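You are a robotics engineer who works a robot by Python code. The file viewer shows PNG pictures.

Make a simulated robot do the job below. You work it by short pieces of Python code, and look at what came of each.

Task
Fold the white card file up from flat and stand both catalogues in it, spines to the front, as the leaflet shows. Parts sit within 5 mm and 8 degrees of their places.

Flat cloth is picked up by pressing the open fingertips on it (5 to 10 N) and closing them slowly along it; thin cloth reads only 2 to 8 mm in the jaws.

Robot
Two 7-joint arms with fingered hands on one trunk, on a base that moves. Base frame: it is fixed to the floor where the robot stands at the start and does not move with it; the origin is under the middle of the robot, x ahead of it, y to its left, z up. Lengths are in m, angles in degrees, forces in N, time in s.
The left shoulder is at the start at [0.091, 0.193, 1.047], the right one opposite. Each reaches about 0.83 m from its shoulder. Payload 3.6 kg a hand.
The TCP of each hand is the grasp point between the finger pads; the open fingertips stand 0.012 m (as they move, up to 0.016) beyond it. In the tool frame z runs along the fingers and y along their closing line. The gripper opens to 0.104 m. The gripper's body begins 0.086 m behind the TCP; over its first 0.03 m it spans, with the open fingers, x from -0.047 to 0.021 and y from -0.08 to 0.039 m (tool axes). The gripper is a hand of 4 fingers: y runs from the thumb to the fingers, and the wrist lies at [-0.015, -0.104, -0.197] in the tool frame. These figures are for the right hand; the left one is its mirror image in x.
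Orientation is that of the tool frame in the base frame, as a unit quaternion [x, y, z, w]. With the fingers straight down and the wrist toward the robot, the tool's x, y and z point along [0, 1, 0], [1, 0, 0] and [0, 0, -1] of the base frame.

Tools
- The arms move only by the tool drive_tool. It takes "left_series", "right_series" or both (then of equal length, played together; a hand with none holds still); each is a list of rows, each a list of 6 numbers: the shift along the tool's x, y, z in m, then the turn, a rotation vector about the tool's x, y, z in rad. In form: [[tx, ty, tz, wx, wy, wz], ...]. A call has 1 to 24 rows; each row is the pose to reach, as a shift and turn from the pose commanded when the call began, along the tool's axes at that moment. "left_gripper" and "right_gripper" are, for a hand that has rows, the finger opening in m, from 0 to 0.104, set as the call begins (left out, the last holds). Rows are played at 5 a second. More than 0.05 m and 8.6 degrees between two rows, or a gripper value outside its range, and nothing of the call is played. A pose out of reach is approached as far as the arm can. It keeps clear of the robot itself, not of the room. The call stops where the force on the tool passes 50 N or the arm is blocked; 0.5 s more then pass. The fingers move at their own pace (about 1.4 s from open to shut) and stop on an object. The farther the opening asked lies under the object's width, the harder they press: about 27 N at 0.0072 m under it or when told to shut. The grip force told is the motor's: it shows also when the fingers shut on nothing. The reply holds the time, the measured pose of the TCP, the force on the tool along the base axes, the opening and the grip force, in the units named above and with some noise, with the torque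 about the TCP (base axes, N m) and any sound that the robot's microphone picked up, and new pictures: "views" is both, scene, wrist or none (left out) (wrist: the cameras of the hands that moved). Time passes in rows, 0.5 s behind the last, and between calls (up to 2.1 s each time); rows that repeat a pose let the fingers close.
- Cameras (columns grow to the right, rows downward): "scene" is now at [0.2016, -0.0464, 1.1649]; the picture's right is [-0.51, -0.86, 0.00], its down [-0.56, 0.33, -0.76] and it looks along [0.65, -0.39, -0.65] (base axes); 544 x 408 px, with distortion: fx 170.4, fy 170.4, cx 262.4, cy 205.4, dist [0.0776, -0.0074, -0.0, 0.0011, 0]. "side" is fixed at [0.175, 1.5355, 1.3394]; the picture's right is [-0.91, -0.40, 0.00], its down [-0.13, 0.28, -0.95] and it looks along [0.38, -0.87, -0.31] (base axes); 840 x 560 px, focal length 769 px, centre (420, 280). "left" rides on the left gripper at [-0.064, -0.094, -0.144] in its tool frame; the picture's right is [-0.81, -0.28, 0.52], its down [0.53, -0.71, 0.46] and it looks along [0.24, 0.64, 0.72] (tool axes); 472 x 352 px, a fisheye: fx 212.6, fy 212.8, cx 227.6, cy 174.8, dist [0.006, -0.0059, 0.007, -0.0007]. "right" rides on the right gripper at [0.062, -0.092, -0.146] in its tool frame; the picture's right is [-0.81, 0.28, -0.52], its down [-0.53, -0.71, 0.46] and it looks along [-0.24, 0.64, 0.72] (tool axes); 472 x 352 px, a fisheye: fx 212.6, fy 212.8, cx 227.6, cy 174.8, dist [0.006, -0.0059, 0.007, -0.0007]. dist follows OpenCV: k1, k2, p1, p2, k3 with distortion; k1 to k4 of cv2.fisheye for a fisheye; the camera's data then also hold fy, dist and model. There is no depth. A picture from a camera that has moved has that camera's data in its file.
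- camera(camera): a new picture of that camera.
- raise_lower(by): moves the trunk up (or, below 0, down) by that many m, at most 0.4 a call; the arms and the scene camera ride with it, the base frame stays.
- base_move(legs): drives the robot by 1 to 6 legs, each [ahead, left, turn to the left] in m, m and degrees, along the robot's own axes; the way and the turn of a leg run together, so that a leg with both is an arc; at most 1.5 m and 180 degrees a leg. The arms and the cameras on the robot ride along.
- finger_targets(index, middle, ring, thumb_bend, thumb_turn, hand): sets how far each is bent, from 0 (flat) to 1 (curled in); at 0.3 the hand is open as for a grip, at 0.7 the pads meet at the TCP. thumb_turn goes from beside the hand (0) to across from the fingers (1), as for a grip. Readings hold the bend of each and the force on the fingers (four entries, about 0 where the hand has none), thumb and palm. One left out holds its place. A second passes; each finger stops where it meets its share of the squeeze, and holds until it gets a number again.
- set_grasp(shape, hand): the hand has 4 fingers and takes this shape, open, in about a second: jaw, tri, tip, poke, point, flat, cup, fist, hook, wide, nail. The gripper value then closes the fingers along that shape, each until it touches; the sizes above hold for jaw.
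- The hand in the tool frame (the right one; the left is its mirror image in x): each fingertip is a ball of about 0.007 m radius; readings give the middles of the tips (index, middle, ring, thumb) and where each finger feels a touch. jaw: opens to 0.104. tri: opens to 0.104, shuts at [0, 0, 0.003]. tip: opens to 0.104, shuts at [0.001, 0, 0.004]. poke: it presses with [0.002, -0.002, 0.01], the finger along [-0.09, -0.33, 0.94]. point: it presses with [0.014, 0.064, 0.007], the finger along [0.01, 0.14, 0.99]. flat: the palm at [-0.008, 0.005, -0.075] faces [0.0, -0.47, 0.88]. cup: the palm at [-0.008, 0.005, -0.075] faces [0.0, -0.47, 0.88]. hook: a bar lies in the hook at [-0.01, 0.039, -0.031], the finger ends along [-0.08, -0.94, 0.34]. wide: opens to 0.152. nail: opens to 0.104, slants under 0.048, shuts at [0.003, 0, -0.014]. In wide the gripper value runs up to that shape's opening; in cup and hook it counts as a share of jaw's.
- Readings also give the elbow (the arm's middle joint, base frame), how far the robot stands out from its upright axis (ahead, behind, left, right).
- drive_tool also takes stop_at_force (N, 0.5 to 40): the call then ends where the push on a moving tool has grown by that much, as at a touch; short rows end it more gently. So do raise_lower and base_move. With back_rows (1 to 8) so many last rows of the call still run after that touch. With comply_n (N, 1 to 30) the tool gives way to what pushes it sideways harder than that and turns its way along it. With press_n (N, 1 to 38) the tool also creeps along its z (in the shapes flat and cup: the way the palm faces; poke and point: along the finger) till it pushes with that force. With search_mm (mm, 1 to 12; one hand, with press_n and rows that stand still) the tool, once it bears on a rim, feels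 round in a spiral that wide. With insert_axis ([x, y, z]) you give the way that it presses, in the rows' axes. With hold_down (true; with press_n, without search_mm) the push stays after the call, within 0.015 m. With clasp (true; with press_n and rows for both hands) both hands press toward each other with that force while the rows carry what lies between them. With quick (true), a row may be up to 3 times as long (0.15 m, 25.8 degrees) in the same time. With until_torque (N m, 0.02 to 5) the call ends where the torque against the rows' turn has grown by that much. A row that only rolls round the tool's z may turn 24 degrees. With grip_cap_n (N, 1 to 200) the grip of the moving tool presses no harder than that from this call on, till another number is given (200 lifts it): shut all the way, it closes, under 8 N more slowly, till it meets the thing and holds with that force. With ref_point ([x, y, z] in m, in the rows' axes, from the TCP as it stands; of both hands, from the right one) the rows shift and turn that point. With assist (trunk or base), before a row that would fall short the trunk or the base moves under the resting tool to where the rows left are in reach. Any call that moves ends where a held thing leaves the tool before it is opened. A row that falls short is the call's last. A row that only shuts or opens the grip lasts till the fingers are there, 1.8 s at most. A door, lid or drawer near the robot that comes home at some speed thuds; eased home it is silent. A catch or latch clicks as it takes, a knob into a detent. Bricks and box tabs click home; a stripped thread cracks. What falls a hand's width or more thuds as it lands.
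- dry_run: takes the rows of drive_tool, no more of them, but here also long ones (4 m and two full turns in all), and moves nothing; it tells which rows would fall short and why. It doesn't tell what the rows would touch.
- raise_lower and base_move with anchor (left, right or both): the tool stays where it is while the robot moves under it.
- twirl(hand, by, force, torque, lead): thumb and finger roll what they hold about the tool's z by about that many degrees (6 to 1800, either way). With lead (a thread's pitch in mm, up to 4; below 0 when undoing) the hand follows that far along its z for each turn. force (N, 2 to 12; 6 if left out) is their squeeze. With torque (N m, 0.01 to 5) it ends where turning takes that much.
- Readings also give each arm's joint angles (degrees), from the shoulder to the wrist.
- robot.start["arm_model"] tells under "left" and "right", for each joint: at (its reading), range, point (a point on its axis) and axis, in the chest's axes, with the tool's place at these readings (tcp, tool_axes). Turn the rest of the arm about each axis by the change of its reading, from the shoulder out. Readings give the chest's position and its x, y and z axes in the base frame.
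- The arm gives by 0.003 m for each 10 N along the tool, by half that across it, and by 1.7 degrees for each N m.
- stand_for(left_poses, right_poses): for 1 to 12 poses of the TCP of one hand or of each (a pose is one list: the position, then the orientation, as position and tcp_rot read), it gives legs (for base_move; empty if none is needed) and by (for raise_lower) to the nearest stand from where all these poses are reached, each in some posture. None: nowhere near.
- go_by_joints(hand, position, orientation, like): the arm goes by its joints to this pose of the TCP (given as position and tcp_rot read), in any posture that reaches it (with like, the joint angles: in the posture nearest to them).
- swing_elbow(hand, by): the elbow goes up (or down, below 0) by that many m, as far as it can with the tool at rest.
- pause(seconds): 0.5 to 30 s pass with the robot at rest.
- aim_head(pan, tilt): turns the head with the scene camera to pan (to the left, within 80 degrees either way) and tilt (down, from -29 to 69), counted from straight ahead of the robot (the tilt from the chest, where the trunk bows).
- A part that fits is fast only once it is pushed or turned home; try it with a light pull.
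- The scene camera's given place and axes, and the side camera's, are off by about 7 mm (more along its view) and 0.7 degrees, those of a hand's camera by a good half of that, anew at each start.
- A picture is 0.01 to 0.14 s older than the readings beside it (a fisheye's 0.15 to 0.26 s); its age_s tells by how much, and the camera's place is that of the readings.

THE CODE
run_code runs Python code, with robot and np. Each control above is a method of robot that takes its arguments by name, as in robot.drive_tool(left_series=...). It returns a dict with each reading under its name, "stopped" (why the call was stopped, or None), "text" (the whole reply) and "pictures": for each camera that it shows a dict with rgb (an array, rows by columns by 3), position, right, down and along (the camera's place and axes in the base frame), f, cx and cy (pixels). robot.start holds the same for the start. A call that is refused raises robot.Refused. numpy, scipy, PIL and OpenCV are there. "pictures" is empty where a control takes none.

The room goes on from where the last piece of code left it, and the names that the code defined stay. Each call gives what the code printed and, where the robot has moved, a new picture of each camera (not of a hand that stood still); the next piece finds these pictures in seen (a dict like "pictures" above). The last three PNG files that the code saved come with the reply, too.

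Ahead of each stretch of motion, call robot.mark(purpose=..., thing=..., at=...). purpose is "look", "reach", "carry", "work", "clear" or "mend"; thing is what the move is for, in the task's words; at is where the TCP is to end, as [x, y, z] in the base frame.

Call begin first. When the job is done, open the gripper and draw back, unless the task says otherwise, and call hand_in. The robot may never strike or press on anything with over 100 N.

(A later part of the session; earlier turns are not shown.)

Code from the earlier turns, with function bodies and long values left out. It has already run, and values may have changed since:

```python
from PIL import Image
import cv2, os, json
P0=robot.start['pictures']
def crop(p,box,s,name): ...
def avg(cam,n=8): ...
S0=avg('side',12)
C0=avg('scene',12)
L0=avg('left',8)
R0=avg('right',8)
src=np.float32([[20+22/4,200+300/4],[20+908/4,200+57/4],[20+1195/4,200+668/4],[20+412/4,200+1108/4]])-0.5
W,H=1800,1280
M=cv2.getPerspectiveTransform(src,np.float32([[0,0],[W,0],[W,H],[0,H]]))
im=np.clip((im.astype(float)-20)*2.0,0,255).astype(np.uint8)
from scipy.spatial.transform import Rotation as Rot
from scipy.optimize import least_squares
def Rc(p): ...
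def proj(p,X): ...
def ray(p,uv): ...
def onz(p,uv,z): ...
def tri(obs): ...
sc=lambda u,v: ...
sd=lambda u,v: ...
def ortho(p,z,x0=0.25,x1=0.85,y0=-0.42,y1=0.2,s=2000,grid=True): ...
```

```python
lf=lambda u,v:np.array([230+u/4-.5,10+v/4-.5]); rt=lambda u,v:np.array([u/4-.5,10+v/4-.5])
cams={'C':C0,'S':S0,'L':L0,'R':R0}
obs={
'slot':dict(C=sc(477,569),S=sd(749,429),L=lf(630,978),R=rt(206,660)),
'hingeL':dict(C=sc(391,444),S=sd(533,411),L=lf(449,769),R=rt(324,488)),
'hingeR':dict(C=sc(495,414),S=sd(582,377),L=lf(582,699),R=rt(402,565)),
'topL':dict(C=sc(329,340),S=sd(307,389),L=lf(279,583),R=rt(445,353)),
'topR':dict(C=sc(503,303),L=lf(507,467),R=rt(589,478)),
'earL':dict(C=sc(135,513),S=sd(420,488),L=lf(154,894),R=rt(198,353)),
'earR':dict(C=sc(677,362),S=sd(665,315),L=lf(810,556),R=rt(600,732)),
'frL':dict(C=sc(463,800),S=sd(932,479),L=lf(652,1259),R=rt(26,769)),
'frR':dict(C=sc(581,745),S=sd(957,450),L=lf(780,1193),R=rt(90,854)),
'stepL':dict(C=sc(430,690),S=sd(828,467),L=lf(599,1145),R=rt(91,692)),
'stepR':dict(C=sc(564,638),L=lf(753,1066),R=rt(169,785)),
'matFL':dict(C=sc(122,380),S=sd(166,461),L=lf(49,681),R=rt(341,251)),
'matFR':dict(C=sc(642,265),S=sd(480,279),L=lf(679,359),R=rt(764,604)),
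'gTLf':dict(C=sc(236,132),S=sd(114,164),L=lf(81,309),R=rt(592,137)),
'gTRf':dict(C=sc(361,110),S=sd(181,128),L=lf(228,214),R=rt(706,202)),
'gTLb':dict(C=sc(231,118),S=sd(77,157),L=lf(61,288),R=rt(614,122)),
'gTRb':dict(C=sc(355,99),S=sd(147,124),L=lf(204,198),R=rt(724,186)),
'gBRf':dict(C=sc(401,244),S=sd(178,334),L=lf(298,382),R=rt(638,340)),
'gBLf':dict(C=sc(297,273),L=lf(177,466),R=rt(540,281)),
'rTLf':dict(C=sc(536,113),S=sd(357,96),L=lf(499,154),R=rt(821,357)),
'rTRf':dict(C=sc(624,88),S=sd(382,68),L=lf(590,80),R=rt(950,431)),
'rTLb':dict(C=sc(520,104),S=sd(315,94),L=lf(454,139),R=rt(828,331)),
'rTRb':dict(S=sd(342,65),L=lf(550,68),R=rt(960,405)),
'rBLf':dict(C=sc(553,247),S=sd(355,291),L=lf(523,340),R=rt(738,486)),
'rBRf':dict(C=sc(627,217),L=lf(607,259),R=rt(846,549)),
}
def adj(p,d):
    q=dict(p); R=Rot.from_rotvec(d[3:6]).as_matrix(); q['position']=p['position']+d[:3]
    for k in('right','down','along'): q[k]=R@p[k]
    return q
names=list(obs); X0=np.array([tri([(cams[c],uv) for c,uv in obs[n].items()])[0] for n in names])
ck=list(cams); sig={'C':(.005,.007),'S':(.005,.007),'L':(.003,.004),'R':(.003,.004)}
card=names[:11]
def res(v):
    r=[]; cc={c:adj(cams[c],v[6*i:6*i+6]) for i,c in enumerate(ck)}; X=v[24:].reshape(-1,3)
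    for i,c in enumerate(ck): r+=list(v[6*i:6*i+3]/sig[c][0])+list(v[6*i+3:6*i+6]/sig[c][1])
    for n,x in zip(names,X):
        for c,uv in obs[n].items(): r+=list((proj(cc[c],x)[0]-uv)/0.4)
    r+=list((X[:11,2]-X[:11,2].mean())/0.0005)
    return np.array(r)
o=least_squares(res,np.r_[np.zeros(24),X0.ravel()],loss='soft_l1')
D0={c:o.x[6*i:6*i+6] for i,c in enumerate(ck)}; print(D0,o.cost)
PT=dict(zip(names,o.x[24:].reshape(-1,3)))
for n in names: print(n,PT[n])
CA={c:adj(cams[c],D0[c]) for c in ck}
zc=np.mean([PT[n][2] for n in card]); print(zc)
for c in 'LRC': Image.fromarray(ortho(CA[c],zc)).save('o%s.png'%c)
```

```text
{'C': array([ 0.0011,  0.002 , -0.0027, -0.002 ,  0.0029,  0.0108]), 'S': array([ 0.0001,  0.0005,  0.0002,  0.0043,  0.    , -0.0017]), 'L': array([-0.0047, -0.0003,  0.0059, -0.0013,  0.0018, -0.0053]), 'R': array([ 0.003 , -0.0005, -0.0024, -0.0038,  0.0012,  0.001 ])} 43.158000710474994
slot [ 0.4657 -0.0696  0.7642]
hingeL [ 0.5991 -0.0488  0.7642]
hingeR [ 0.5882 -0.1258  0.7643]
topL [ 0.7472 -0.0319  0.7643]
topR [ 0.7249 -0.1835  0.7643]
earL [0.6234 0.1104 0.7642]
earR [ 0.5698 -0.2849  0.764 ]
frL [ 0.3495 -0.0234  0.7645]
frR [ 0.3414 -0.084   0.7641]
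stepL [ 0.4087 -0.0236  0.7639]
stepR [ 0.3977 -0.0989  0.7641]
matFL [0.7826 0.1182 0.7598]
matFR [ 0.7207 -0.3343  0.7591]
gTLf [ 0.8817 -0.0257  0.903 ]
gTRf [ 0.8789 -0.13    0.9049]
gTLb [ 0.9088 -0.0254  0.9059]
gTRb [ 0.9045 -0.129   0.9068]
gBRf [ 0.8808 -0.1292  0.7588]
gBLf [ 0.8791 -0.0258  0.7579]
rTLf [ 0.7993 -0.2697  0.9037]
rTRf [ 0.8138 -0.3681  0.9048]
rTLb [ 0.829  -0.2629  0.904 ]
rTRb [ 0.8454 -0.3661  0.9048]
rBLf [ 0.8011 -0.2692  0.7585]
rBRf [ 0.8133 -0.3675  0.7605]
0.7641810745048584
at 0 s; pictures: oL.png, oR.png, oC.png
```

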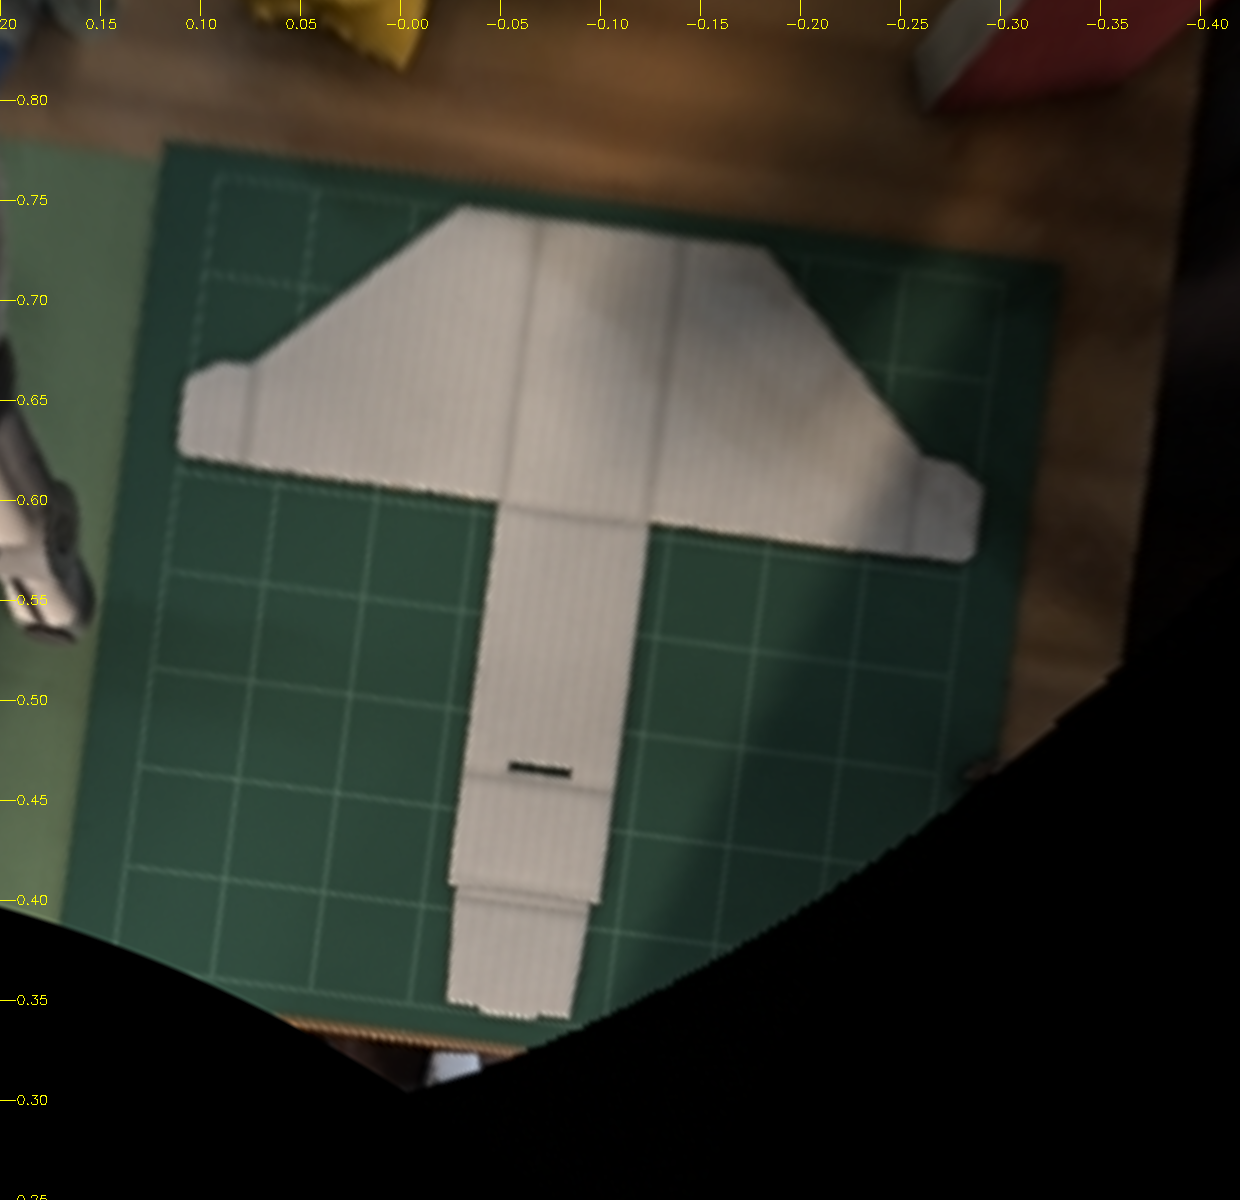

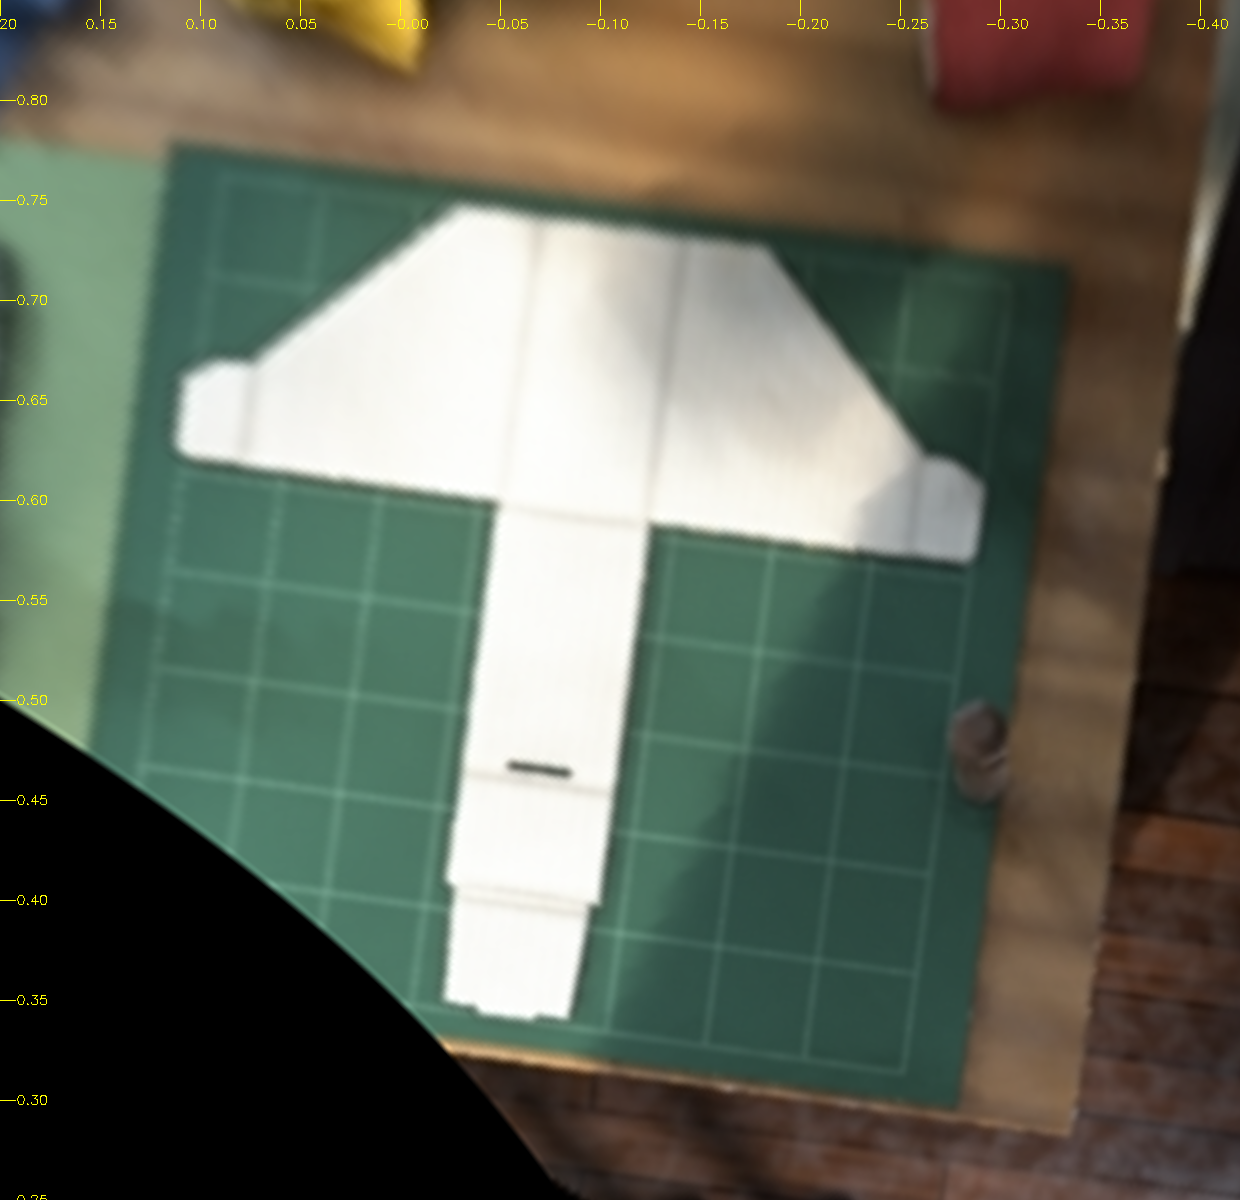

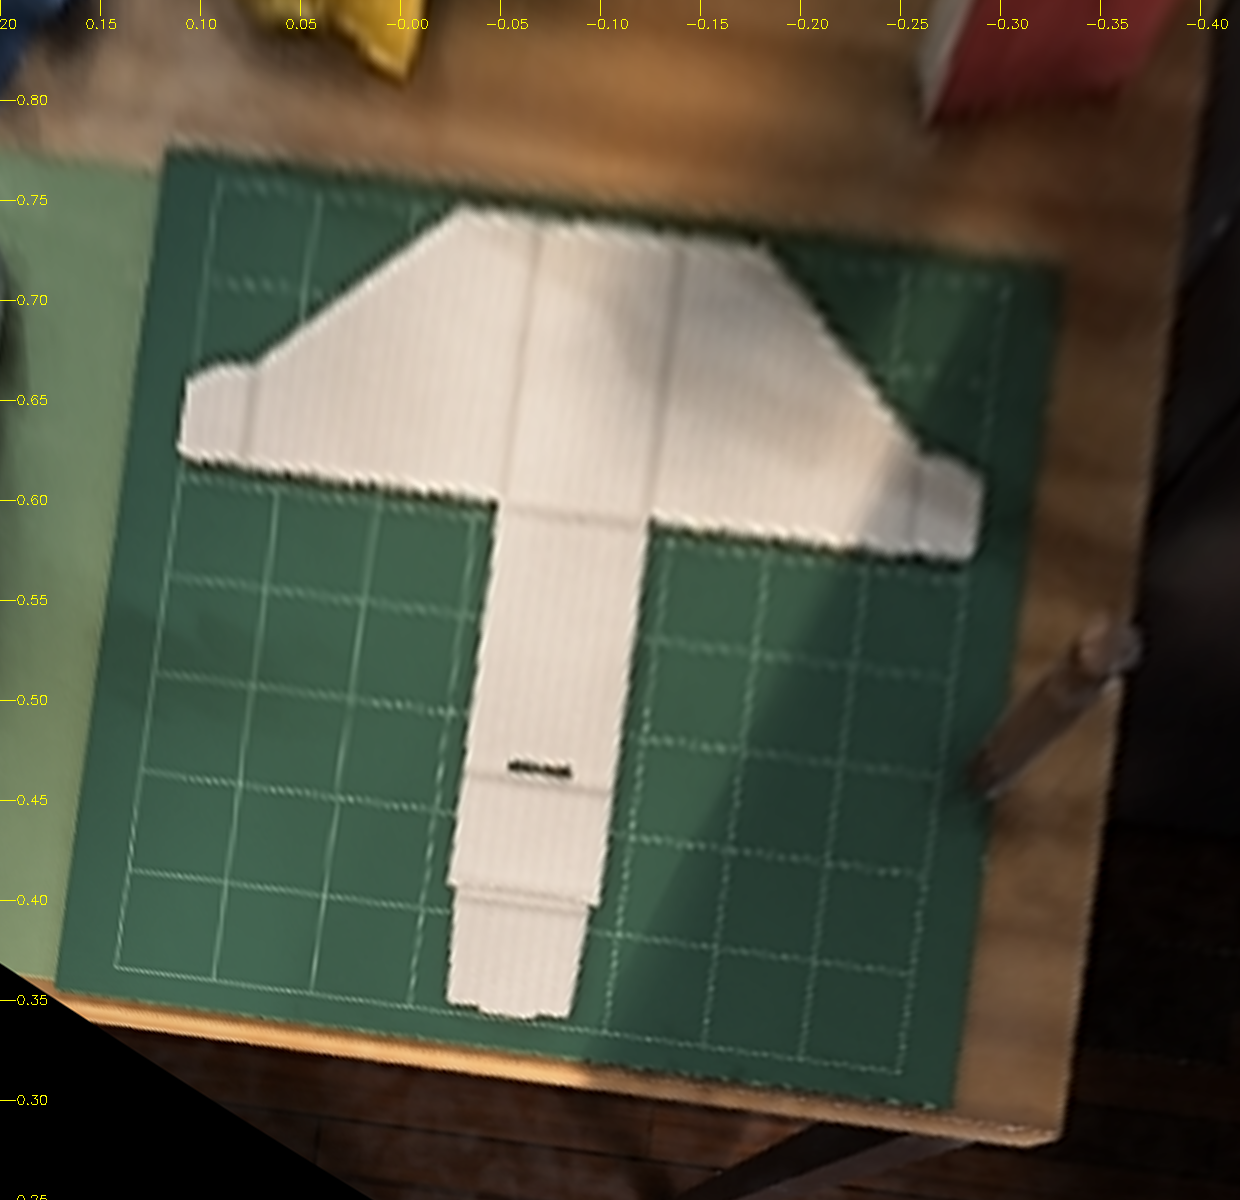

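```python
def gam(a,g=0.6): return (255*(a/255.)**g).astype(np.uint8)
def tile(items,name,H=600):
    ims=[]
    for p,box in items:
        im=Image.fromarray(p['rgb'] if isinstance(p,dict) else p).crop(box); ims.append(np.array(im.resize((int(im.width*H/im.height),H),Image.BICUBIC)))
    Image.fromarray(np.hstack(ims)).save(name)
tile([(gam(C0['rgb']),(305,20,410,140)),(gam(C0['rgb']),(0,90,110,210)),(gam(S0['rgb']),(495,130,600,220))],'a.png')
tile([(R0,(180,120,340,310)),(gam(L0['rgb']),(150,120,290,300))],'b.png',800)
crop(S0,(460,255,670,325),8,'c.png')
```

```text
at 0 s; pictures: a.png, b.png, c.png
```

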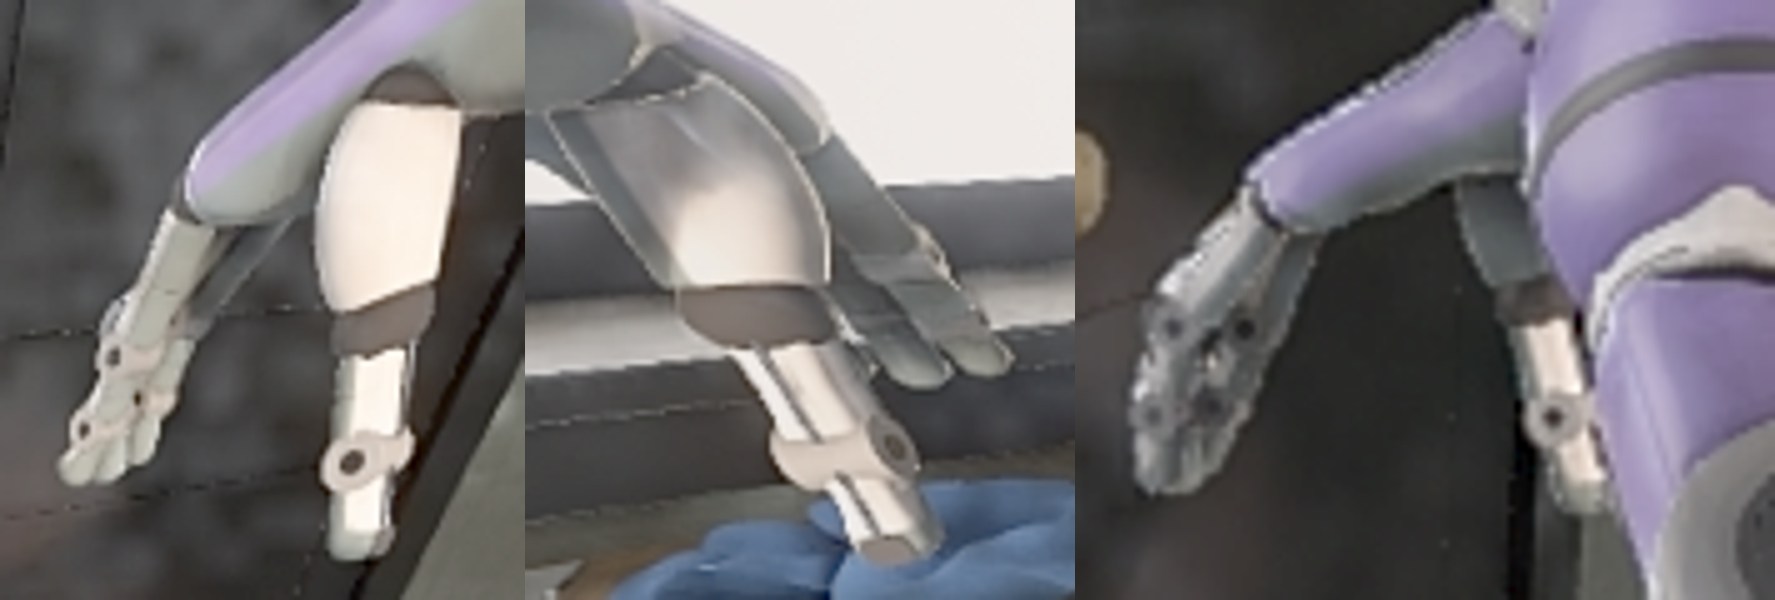

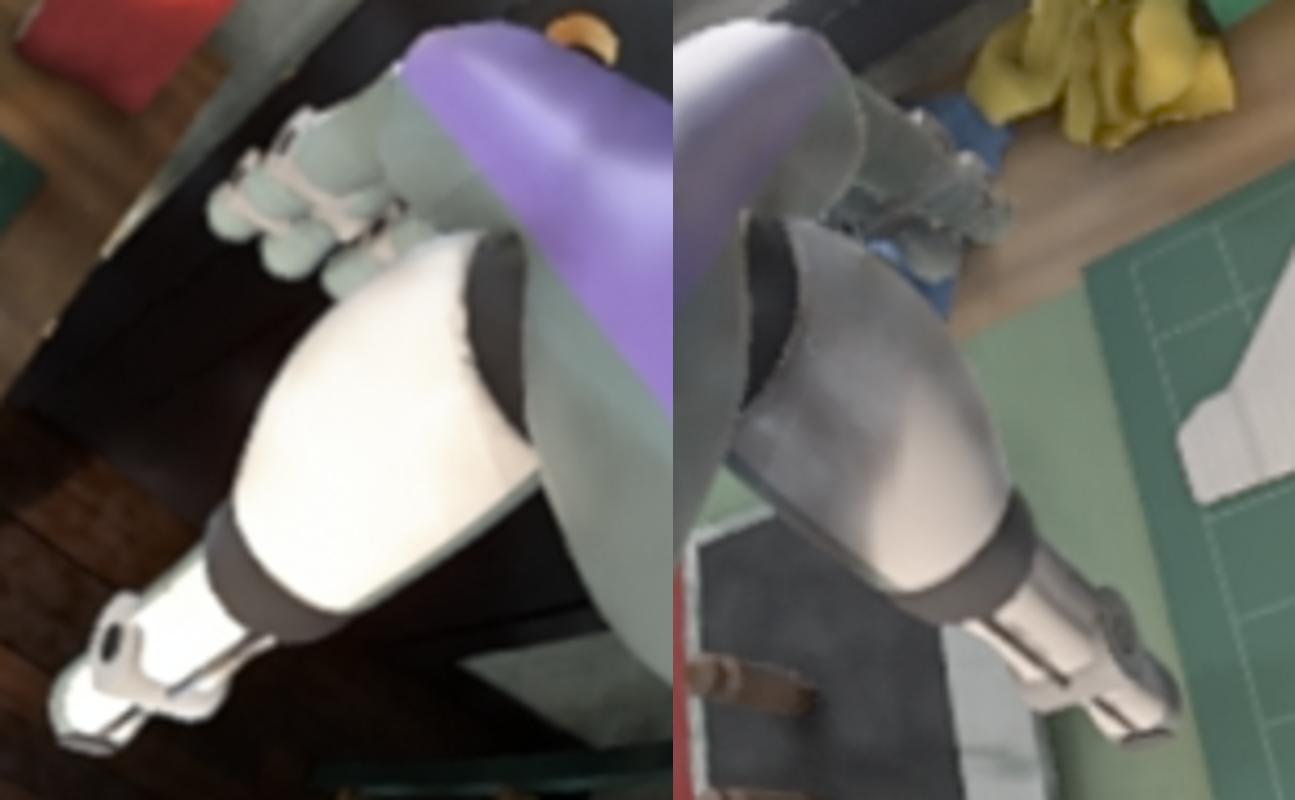

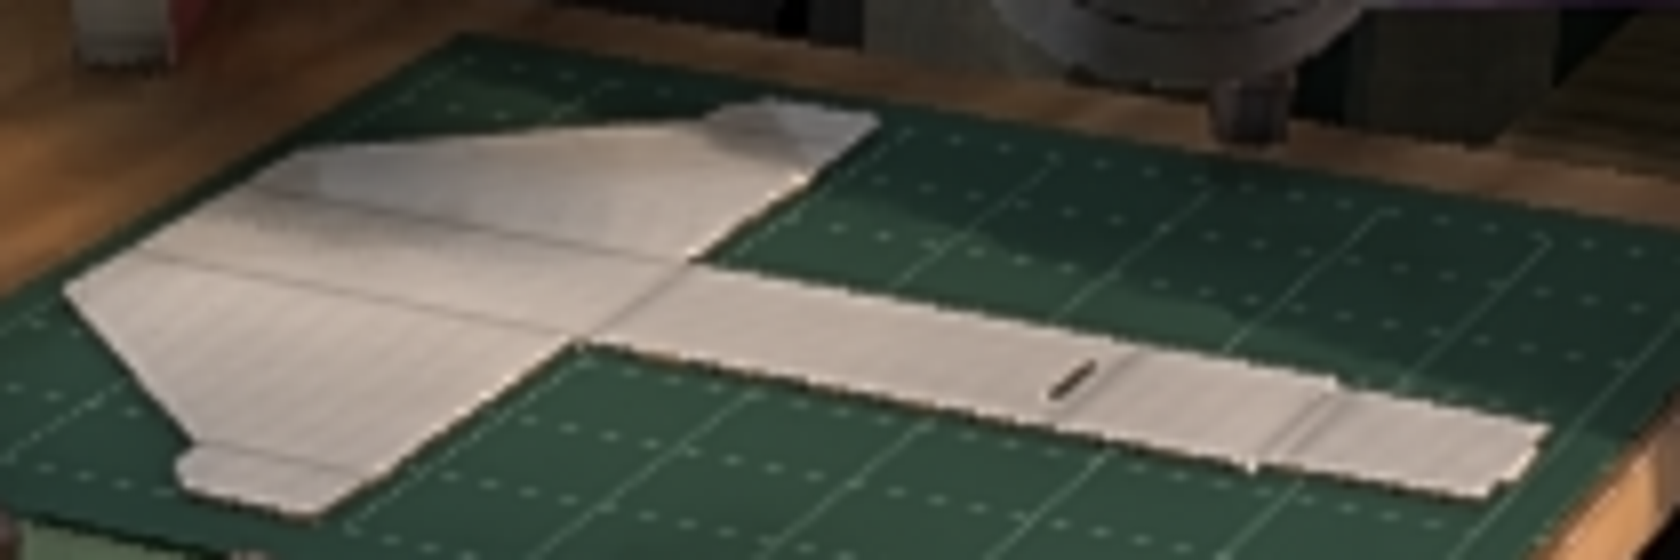

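```python
AM=robot.start['arm_model']; ST=dict(robot.start)
def chest(st=None):
    st=st or ST; return np.array(st['chest position']),np.array(st['chest axes']).T
def fk(h,q,st=None,full=False):
    m=AM[h]; R=np.eye(3); t=np.zeros(3); pts=[]
    for i in range(7):
        a=np.array(m['axis'][i]); a=a/np.linalg.norm(a); p=np.array(m['point'][i]); pts.append(R@p+t)
        Ri=Rot.from_rotvec(a*np.radians(q[i]-m['at'][i])).as_matrix(); t=t+R@(p-Ri@p); R=R@Ri
    cp,cR=chest(st); P=cp+cR@(R@np.array(m['tcp'])+t); O=cR@R@np.array(m['tool_axes']).T
    return (P,O,np.array([cp+cR@x for x in pts])) if full else (P,O)
def ik(h,P,O,q0,st=None,w=0.0003,mar=3):
    lo,hi=np.array(AM[h]['range']).T; lo=lo+mar; hi=hi-mar; q0=np.clip(q0,lo+.01,hi-.01)
    def f(q):
        p,o=fk(h,q,st); return np.r_[(p-P)*10,Rot.from_matrix(O.T@o).as_rotvec()*2,w*(q-q0)*0.1]
    r=least_squares(f,q0,bounds=(lo,hi),max_nfev=60); p,o,pts=fk(h,r.x,st,True)
    return r.x,np.linalg.norm(p-P),np.degrees(Rot.from_matrix(O.T@o).magnitude()),pts
def Rz(a): return Rot.from_euler('z',a,degrees=True).as_matrix()
def Ry(a): return Rot.from_euler('y',a,degrees=True).as_matrix()
def Rx(a): return Rot.from_euler('x',a,degrees=True).as_matrix()
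DOWN=np.array([[0,1,0],[1,0,0],[0,0,-1.]]).T
# card frame: origin middle of the back crease on the mat, u away from the robot, v left
CF={'o':np.array([0.5935,-0.0873,0.762]),'a':-7.9}
def W(u,v,w): return CF['o']+Rz(CF['a'])@np.array([u,v,w])
def toC(X): return (np.array(X)-CF['o'])@Rz(CF['a'])
def ori(yaw=0,pitch=0,roll=0):
    # yaw from card u; pitch>0: fingers point ahead (toward tool y); roll>0: fingers point to the hand's left
    return Rz(CF['a']+yaw)@Ry(-pitch)@Rx(roll)@DOWN
def meas(h,st=None):
    st=st or ST; return np.array(st[h+'_position']),Rot.from_quat(st[h+'_tcp_rot']).as_matrix()
CMD={h:meas(h) for h in('left','right')}
def rows_of(h,poses):
    p0,O0=CMD[h]; return [list(map(float,np.r_[O0.T@(p-p0),Rot.from_matrix(O0.T@O).as_rotvec()])) for p,O in poses]
def dry(**k):
    r=robot.dry_run(**{h+'_series':rows_of(h,v) for h,v in k.items()}); print(r['text']); return r
for n in names[:13]: print(n,toC(PT[n]))
print(ori(0,0,20)[:,2],ori(0,20,0)[:,2])
for h,P,O in [('right',W(.15,0,.012),ori(0,0)),('right',W(.10,0,.012),ori(0,0)),('right',W(-.06,0,.12),ori(0,0)),('left',W(-.08,0,.012),ori(-80,0)),('left',W(-.08,0,.012),ori(-60,20)),('left',W(-.08,0,.012),ori(-80,25))]:
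    q,e,a,pts=ik(h,P,O,np.array(ST[h+'_joint angles'])); print(h,q.round(0),round(e,4),round(a,1),'elbow',pts[3],'wrist',pts[5])
    dry(**{h:[(P,O)]})
```

```text
slot [-0.129  -0.      0.0022]
hingeL [0.0003 0.0389 0.0022]
hingeR [ 0.0001 -0.0388  0.0023]
topL [0.1446 0.076  0.0023]
topR [ 0.1433 -0.0772  0.0023]
earL [0.0024 0.1999 0.0022]
earR [ 0.0037 -0.199   0.002 ]
frL [-0.2505  0.0298  0.0025]
frR [-0.2501 -0.0314  0.0021]
stepL [-0.1918  0.0376  0.0019]
stepR [-0.1923 -0.0384  0.0021]
matFL [ 0.159   0.2296 -0.0022]
matFR [ 0.16   -0.2272 -0.0029]
[ 0.047   0.3388 -0.9397] [ 0.3388 -0.047  -0.9397]
right [-63. 144.  88.  81.  48. -51.  68.] 0.0459 11.1 elbow [ 0.3581 -0.3521  1.0057] wrist [ 0.5776 -0.1689  0.9607]
right hand would fall short: row 1 (row 1: joint 2 at its end (1 is at the shoulder); short by 0.082 m and 1.0 degrees; another posture of the arm reaches the last pose; with assist the robot looks for a place from which the rows are in reach)
right fingertips at the last pose, as now bent (base frame): [[0.799, -0.109, 0.771], [0.798, -0.126, 0.77], [0.796, -0.143, 0.774], [0.683, -0.099, 0.772]]
right [-63. 144.  88.  88.  47. -60.  72.] 0.027 7.2 elbow [ 0.3581 -0.3521  1.0058] wrist [ 0.5548 -0.1436  0.9655]
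right hand would fall short: row 1 (row 1: joint 2 at its end (1 is at the shoulder); short by 0.046 m and 1.0 degrees; another posture of the arm reaches the last pose; with assist the robot looks for a place from which the rows are in reach)
right fingertips at the last pose, as now bent (base frame): [[0.75, -0.102, 0.771], [0.749, -0.119, 0.77], [0.746, -0.136, 0.774], [0.633, -0.092, 0.772]]
right [-35. 144.  74. 119.  64. -79.  95.] 0.0 0.0 elbow [ 0.3477 -0.353   1.1291] wrist [ 0.4285 -0.0796  1.0793]
every row is in reach
right fingertips at the last pose, as now bent (base frame): [[0.591, -0.08, 0.879], [0.59, -0.097, 0.878], [0.588, -0.114, 0.882], [0.475, -0.07, 0.88]]
left [ 91.  14. -54.  89.  72. -79. -30.] 0.0 0.0 elbow [0.3546 0.2456 0.8847] wrist [0.5254 0.0286 0.9712]
every row is in reach
left fingertips at the last pose, as now bent (base frame): [[0.51, -0.133, 0.77], [0.528, -0.134, 0.769], [0.545, -0.134, 0.773], [0.512, -0.016, 0.772]]
left [ 82.  28. -57. 106.  62. -50.  -8.] 0.0 0.0 elbow [0.3096 0.3178 0.8595] wrist [0.4658 0.0827 0.9236]
every row is in reach
left fingertips at the last pose, as now bent (base frame): [[0.53, -0.129, 0.79], [0.546, -0.124, 0.79], [0.561, -0.117, 0.794], [0.494, -0.024, 0.751]]
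left [ 81.  23. -50.  91.  91. -59. -48.] 0.0 0.0 elbow [0.3146 0.295  0.8517] wrist [0.5227 0.1021 0.9087]
every row is in reach
left fingertips at the last pose, as now bent (base frame): [[0.51, -0.129, 0.795], [0.527, -0.13, 0.795], [0.544, -0.128, 0.799], [0.512, -0.022, 0.747]]
at 0 s; pictures: scene, side
```

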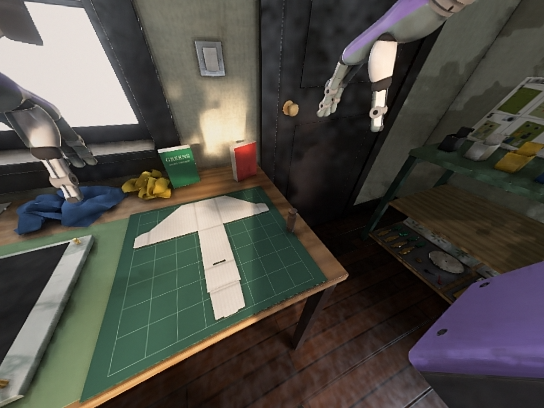

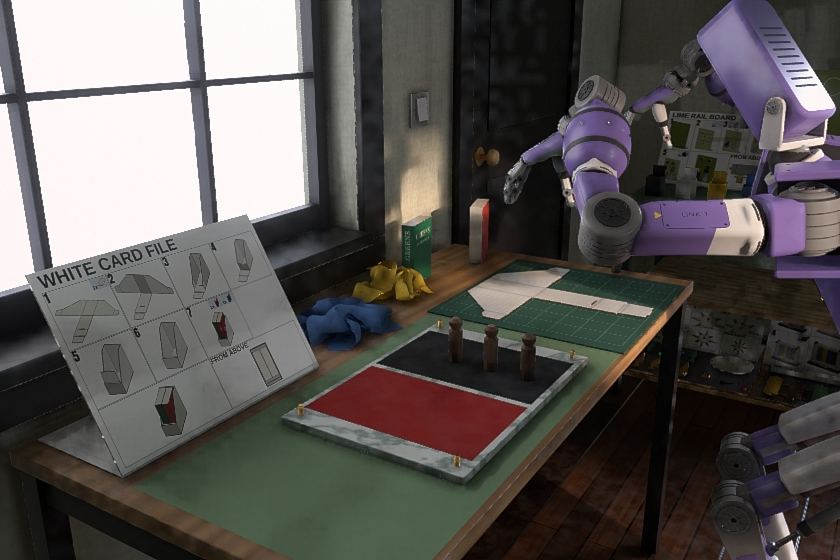

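```python
def iks(h,P,O,n=25,st=None,seed=0,mar=3):
    rg=np.random.default_rng(seed); lo,hi=np.array(AM[h]['range']).T; out=[]
    for i in range(n):
        q,e,a,pts=ik(h,P,O,lo+(hi-lo)*rg.uniform(.15,.85,7),st,mar=mar)
        if e<.002 and a<1: out.append((min((q-lo).min(),(hi-q).min()),q,pts))
    out.sort(key=lambda x:-x[0]); return out
for P,O in [(W(.12,0,.09),ori(0,0)),(W(.125,0,.0),ori(0,0)),(W(-.05,0,.12),ori(0,0))]:
    print('--')
    for m,q,pts in iks('right',P,O)[:8]: print(round(m),q.round(0),'elbow',pts[3].round(2))
print(robot.stand_for(right_poses=[list(np.r_[[.89,-.06,.89],Rot.from_matrix(ori(8,0)).as_quat()]),list(np.r_[W(-.06,0.017,.2),Rot.from_matrix(ori(90,0)).as_quat()])]))
```

```text
--
45 [125.  24. -89.  71.  58. -70.  60.] elbow [ 0.39 -0.29  1.05]
43 [ 127.   24.  -92.   71. -120.   69. -119.] elbow [ 0.39 -0.29  1.05]
42 [ 125.   24.  -89.   71. -122.   70. -120.] elbow [ 0.39 -0.29  1.05]
40 [130.  24. -98.  71.  64. -66.  63.] elbow [ 0.39 -0.29  1.07]
35 [113.  22. -66.  71.  43. -80.  52.] elbow [ 0.39 -0.28  0.99]
33 [ 117.   23.  -74.   71. -131.   77. -125.] elbow [ 0.39 -0.29  1.01]
32 [109.  20. -60.  71.  39. -83.  49.] elbow [ 0.39 -0.28  0.98]
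32 [109.  20. -60.  71.  38. -83.  49.] elbow [ 0.39 -0.28  0.98]
--
45 [114.  22. -86.  66.  48. -64.  61.] elbow [ 0.39 -0.28  0.99]
45 [ 122.   22. -100.   66.   57.  -58.   66.] elbow [ 0.39 -0.28  1.02]
44 [106.  21. -70.  66.  39. -70.  54.] elbow [ 0.38 -0.28  0.95]
42 [102.  19. -63.  66.  34. -72.  51.] elbow [ 0.38 -0.27  0.94]
40 [ 98.  17. -54.  66.  28. -75.  46.] elbow [ 0.37 -0.26  0.92]
38 [ 96.  15. -49.  66.  25. -76.  44.] elbow [ 0.37 -0.25  0.91]
36 [ 117.   22.  -92.   66. -128.   62. -117.] elbow [ 0.39 -0.28  1.  ]
35 [ 116.   22.  -89.   66. -129.   63. -118.] elbow [ 0.39 -0.28  1.  ]
--
27 [ 139.   37.  -99.  117. -118.   83.  -89.] elbow [ 0.35 -0.36  1.1 ]
27 [135.  37. -95. 117.  60. -86.  89.] elbow [ 0.35 -0.36  1.09]
24 [128.  37. -87. 117.  57. -91.  86.] elbow [ 0.36 -0.36  1.06]
24 [ 128.   37.  -87.  117. -123.   91.  -94.] elbow [ 0.36 -0.36  1.06]
11 [ 110.   34.  -66.  117. -133.  104. -104.] elbow [ 0.36 -0.34  0.99]
9 [ 106.   32.  -61.  117. -136.  106. -107.] elbow [ 0.36 -0.34  0.97]
5 [ 101.   29.  -55.  117. -140.  110. -111.] elbow [ 0.36 -0.32  0.95]
4 [ 101.   29.  -54.  117.   39. -111.   68.] elbow [ 0.36 -0.32  0.94]
{'stopped': None, 'text': 'legs: [[0.225, 0.075, 0.0]]\nby: 0.0', 'legs': [[0.225, 0.075, 0.0]], 'by': 0.0, 'pictures': {}}
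at 0 s; pictures: scene, side
```

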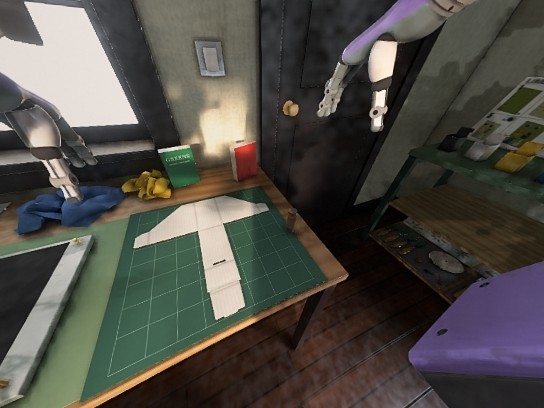

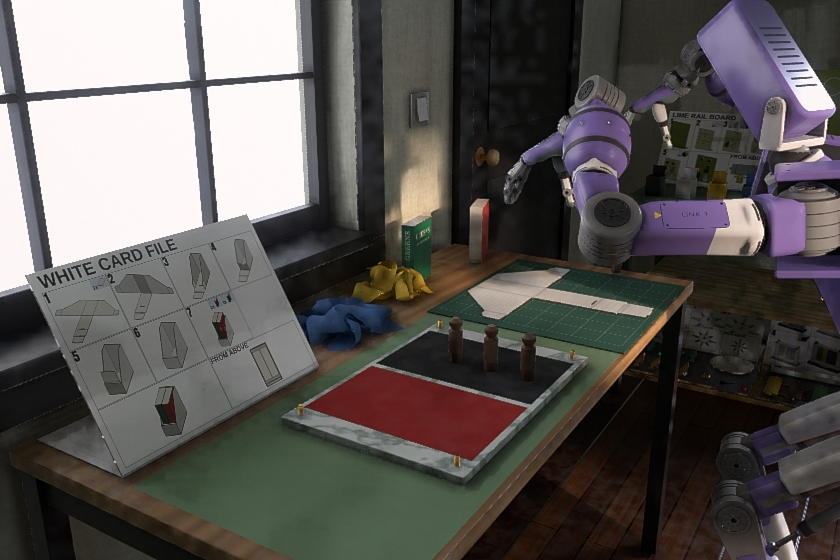

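```python
Pp,Op=W(.115,-.01,.10),ori(0,0)
qR,e,a,pts=ik('right',Pp,Op,np.array([125,24,-89,71,58,-70,60.])); print(qR,e,a)
q0=np.array(ST['right_joint angles'])
for s in np.linspace(0,1,9):
    p,o,pts=fk('right',q0+(qR-q0)*s,full=True); print(round(s,2),p,o[:,2].round(2),'el',pts[3].round(2),'wr',pts[5].round(2))
for yaw,pit in [(-60,20),(-70,20),(-80,20)]:
    O=ori(yaw,pit); P=W(-.10,0,.002)-O@np.array([-.002,-.002,.01])
    q,e,a,pts=ik('left',P,O,np.array(ST['left_joint angles'])); print(q.round(0),e,a,'el',pts[3],'wr',toC(pts[5]),'cam',toC(P+O@np.array([-.064,-.094,-.144])))
```

```text
[126.106   26.4871 -88.6129  73.7734  58.6295 -71.4012  59.996 ] 1.428369014371335e-08 2.60887052103657e-06
0.0 [ 0.4331 -0.356   1.0766] [-0.  0. -1.] el [ 0.1  -0.49  1.14] wr [ 0.33 -0.37  1.27]
0.12 [ 0.4579 -0.3931  1.0359] [ 0.02  0.2  -0.98] el [ 0.11 -0.5   1.08] wr [ 0.35 -0.43  1.23]
0.25 [ 0.491  -0.4012  0.9836] [ 0.02  0.36 -0.93] el [ 0.13 -0.5   1.03] wr [ 0.38 -0.46  1.17]
0.38 [ 0.5314 -0.3782  0.9311] [-0.01  0.46 -0.89] el [ 0.17 -0.49  0.99] wr [ 0.43 -0.45  1.12]
0.5 [ 0.5739 -0.3294  0.8877] [-0.07  0.51 -0.86] el [ 0.22 -0.47  0.97] wr [ 0.48 -0.41  1.07]
0.62 [ 0.6128 -0.2659  0.8579] [-0.12  0.48 -0.87] el [ 0.27 -0.44  0.97] wr [ 0.53 -0.35  1.05]
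0.75 [ 0.6456 -0.2015  0.8428] [-0.14  0.38 -0.91] el [ 0.32 -0.4   0.98] wr [ 0.57 -0.27  1.04]
0.88 [ 0.675  -0.1482  0.8428] [-0.11  0.22 -0.97] el [ 0.36 -0.35  1.01] wr [ 0.59 -0.19  1.05]
1.0 [ 0.706 -0.113  0.862] [-0. -0. -1.] el [ 0.38 -0.31  1.05] wr [ 0.6  -0.11  1.06]
[ 79.  30. -56. 110.  60. -51.  -6.] 3.2887828297306047e-07 0.00017649691573089026 el [0.2989 0.3259 0.8531] wr [-0.1689  0.1532  0.1617] cam [-0.2233  0.0895  0.1152]
[ 76.  25. -48. 104.  72. -58. -26.] 2.23479275613099e-07 0.0001447591622655905 el [0.2976 0.3049 0.8389] wr [-0.1412  0.1628  0.1617] cam [-0.2058  0.1095  0.1152]
[ 86.  27. -58.  97.  89. -56. -39.] 8.574786320681386e-06 0.001706031813341966 el [0.3237 0.3141 0.8747] wr [-0.1123  0.1675  0.1617] cam [-0.1852  0.1262  0.1152]
at 0 s; pictures: none, as the robot has not moved
```

```python
from scipy.spatial.transform import Slerp
def upd(r):
    for k,v in r.items():
        if k not in('pictures','text'): ST[k]=v
    return r
def show(r,hs=('left','right')):
    print('t',r.get('time_s'),'stopped:',r['stopped'],{k:v for k,v in r.items() if 'sound' in k or 'heard' in k})
    for h in hs:
        if h+'_position' not in r: continue
        p,O=meas(h,r); tips=np.array(r[h+'_fingertips'])
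        print(h,'tcp(card)',toC(p),'cmd-meas',(CMD[h][0]-p)@Rz(CF['a']),'ang',round(np.degrees(Rot.from_matrix(O.T@CMD[h][1]).magnitude()),1),'F(card)',(np.array(r[h+'_ft_force'])@Rz(CF['a'])).round(1),'gap',r[h+'_finger_gap'],'grip',r[h+'_gripper_force'],'ff',r[h+'_finger forces'])
        print('   tips(card)',toC(p+tips@O.T).round(4).tolist(),'q',r[h+'_joint angles'])
def sync(*hs):
    for h in hs: CMD[h]=meas(h)
def drive(left=None,right=None,**k):
    a={}
    n=max(len(x) for x in(left,right) if x is not None)
    for h,v in(('left',left),('right',right)):
        if v is not None: v=list(v)+[v[-1]]*(n-len(v)); a[h]=v
    r=upd(robot.drive_tool(**{h+'_series':rows_of(h,v) for h,v in a.items()},**k))
    for h,v in a.items():
        CMD[h]=v[-1]
        if r['stopped'] or 'press_n' in k or 'comply_n' in k: sync(h)
    return r
def path(h,way,ds=0.03,da=7,n=None,start=None,smooth=True):
    # way: list of (P,O); evenly spaced rows along the (corner-rounded) way
    way=[start or CMD[h]]+list(way); Ps=np.array([w[0] for w in way]); Rs=Rot.from_matrix([w[1] for w in way])
    c=np.r_[0,np.cumsum([max(np.linalg.norm(Ps[i+1]-Ps[i])/ds,np.degrees((Rs[i].inv()*Rs[i+1]).magnitude())/da,1e-3) for i in range(len(way)-1)])]
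    N=n or max(1,int(np.ceil(c[-1]))); s=np.linspace(0,c[-1],N+1)[1:]; s[-1]=c[-1]
    RR=Slerp(c,Rs)(s).as_matrix()
    return [(np.array([np.interp(x,c,Ps[:,j]) for j in range(3)]),R) for x,R in zip(s,RR)]
def quat(O): return list(map(float,Rot.from_matrix(O).as_quat()))
def fl(x): return [float(v) for v in x]
Pp=W(.115,-.005,.115)
robot.mark(purpose='reach',thing='back wall of the white card file',at=fl(Pp))
r=upd(robot.set_grasp(shape='nail',hand='right')); print(r['right_fingertips'],r['right_bend'])
r=upd(robot.go_by_joints(hand='right',position=fl(Pp),orientation=quat(Op),like=fl(qR))); CMD['right']=(Pp,Op); print(r['text'])
robot.mark(purpose='reach',thing='base of the white card file',at=fl(W(-.1,0,.012)))
r=upd(robot.set_grasp(shape='poke',hand='left')); print(r['text']); show(r)
```

```text
[[0.0003, 0.0575, 0.0038], [-0.0094, -0.004, -0.0436], [-0.0246, -0.0067, -0.0498], [0.0003, -0.0588, 0.0016]] [0.31, 0.9, 0.92, 0.3, 0.97]
time_s: 4.6
left_position: [0.5583, 0.0767, 1.0177]
left_tcp_rot: [0.707, 0.707, -0.001, 0.0]
left_ft_force: [-0.2, -1.1, -0.1]
left_ft_torque: [-0.03, -0.01, 0.03]
left_finger_gap: 0.1034
left_gripper_force: 0.0
left_shape: jaw
left_bend: [0.3, 0.3, 0.3, 0.3, 0.97]
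left_finger forces: [0.0, 0.0, 0.1, 0.0, 0.0, 0.0]
left_fingertips: [[-0.0057, 0.0586, 0.003], [0.0114, 0.0587, 0.0043], [0.028, 0.0598, 0.0007], [-0.0004, -0.0583, 0.0019]]
left_joint angles: [117.7, 24.7, -47.4, 105.1, 52.8, -115.0, 56.4]
left_elbow: [0.3835, 0.3032, 1.0303]
right_position: [0.7054, -0.1077, 0.8772]
right_tcp_rot: [0.755, 0.655, 0.0, 0.001]
right_ft_force: [0.1, 0.3, 0.5]
right_ft_torque: [-0.02, -0.02, -0.01]
right_finger_gap: 0.1041
right_gripper_force: 0.2
right_shape: nail
right_bend: [0.3, 0.93, 0.95, 0.3, 0.97]
right_finger forces: [0.1, 0.0, 0.0, 0.0, 0.0, 0.1]
right_fingertips: [[0.0002, 0.0587, 0.0024], [-0.0085, -0.0042, -0.0473], [-0.0253, -0.0065, -0.0552], [-0.0001, -0.0593, 0.002]]
right_joint angles: [123.7, 25.1, -82.3, 72.8, 55.5, -75.4, 57.9]
right_elbow: [0.3839, -0.2989, 1.0441]
trunk travel left (down, up): [-0.275, 0.261]
robot x, y, heading: [-0.0017, -0.0027, -0.2]
stands out: [0.774, 0.288, 0.376, 0.37]
chest position: [0.0737, 0.0001, 1.0605]
chest axes: [[0.8153, 0.0, -0.579], [0.0, 1.0, 0.0], [0.579, 0.0, 0.8153]]
head pan, tilt: [-30.8, 40.7]
time_s: 6.2
left_position: [0.5582, 0.0767, 1.0178]
left_tcp_rot: [0.707, 0.707, -0.001, 0.0]
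left_ft_force: [-0.6, 0.1, 0.1]
left_ft_torque: [-0.01, 0.04, 0.0]
left_finger_gap: 0.0
left_gripper_force: 0.0
left_shape: poke
left_bend: [0.67, 0.92, 0.93, 1.0, 0.97]
left_finger forces: [0.0, 0.0, 0.0, 0.1, 0.1, 0.0]
left_fingertips: [[-0.0016, 0.0076, 0.0048], [0.0096, -0.0032, -0.0452], [0.025, -0.0069, -0.0514], [-0.0085, -0.0002, -0.0391]]
left_joint angles: [117.7, 24.7, -47.4, 105.2, 52.8, -115.0, 56.4]
left_elbow: [0.3835, 0.3032, 1.0303]
right_position: [0.7053, -0.1077, 0.8773]
right_tcp_rot: [0.755, 0.656, 0.0, 0.001]
right_ft_force: [1.5, 0.1, -0.5]
right_ft_torque: [-0.01, -0.04, 0.0]
right_finger_gap: 0.1041
right_gripper_force: 0.2
right_shape: nail
right_bend: [0.3, 0.93, 0.95, 0.3, 0.97]
right_finger forces: [0.0, 0.0, 0.1, 0.1, 0.0, 0.0]
right_fingertips: [[0.0002, 0.0587, 0.0024], [-0.0085, -0.0042, -0.0473], [-0.0253, -0.0065, -0.0552], [-0.0001, -0.0593, 0.002]]
right_joint angles: [123.7, 25.1, -82.2, 72.8, 55.5, -75.4, 57.9]
right_elbow: [0.385, -0.2979, 1.0465]
trunk travel left (down, up): [-0.275, 0.261]
robot x, y, heading: [-0.0017, -0.0027, -0.2]
stands out: [0.774, 0.288, 0.376, 0.37]
chest position: [0.0736, 0.0001, 1.0605]
chest axes: [[0.8154, 0.0, -0.579], [0.0, 1.0, 0.0], [0.579, 0.0, 0.8154]]
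head pan, tilt: [-30.8, 40.7]
t 6.2 stopped: None {}
left tcp(card) [-0.0575  0.1576  0.2558] cmd-meas [ 0.0001  0.     -0.0001] ang 0.0 F(card) [-0.6  0.   0.1] gap 0.0 grip 0.0 ff [0.0, 0.0, 0.0, 0.1, 0.1, 0.0]
   tips(card) [[-0.0498, 0.157, 0.251], [-0.0619, 0.1667, 0.301], [-0.0677, 0.1815, 0.3072], [-0.0565, 0.1492, 0.2949]] q [117.7, 24.7, -47.4, 105.2, 52.8, -115.0, 56.4]
right tcp(card) [ 0.1135 -0.0048  0.1153] cmd-meas [ 0.0015 -0.0002 -0.0003] ang 0.2 F(card) [ 1.5  0.3 -0.5] gap 0.1041 grip 0.2 ff [0.0, 0.0, 0.1, 0.1, 0.0, 0.0]
   tips(card) [[0.1722, -0.0048, 0.113], [0.1093, -0.0133, 0.1626], [0.1069, -0.0301, 0.1705], [0.0542, -0.0048, 0.1132]] q [123.7, 25.1, -82.2, 72.8, 55.5, -75.4, 57.9]
at 6 s; pictures: scene, right, left, side
```

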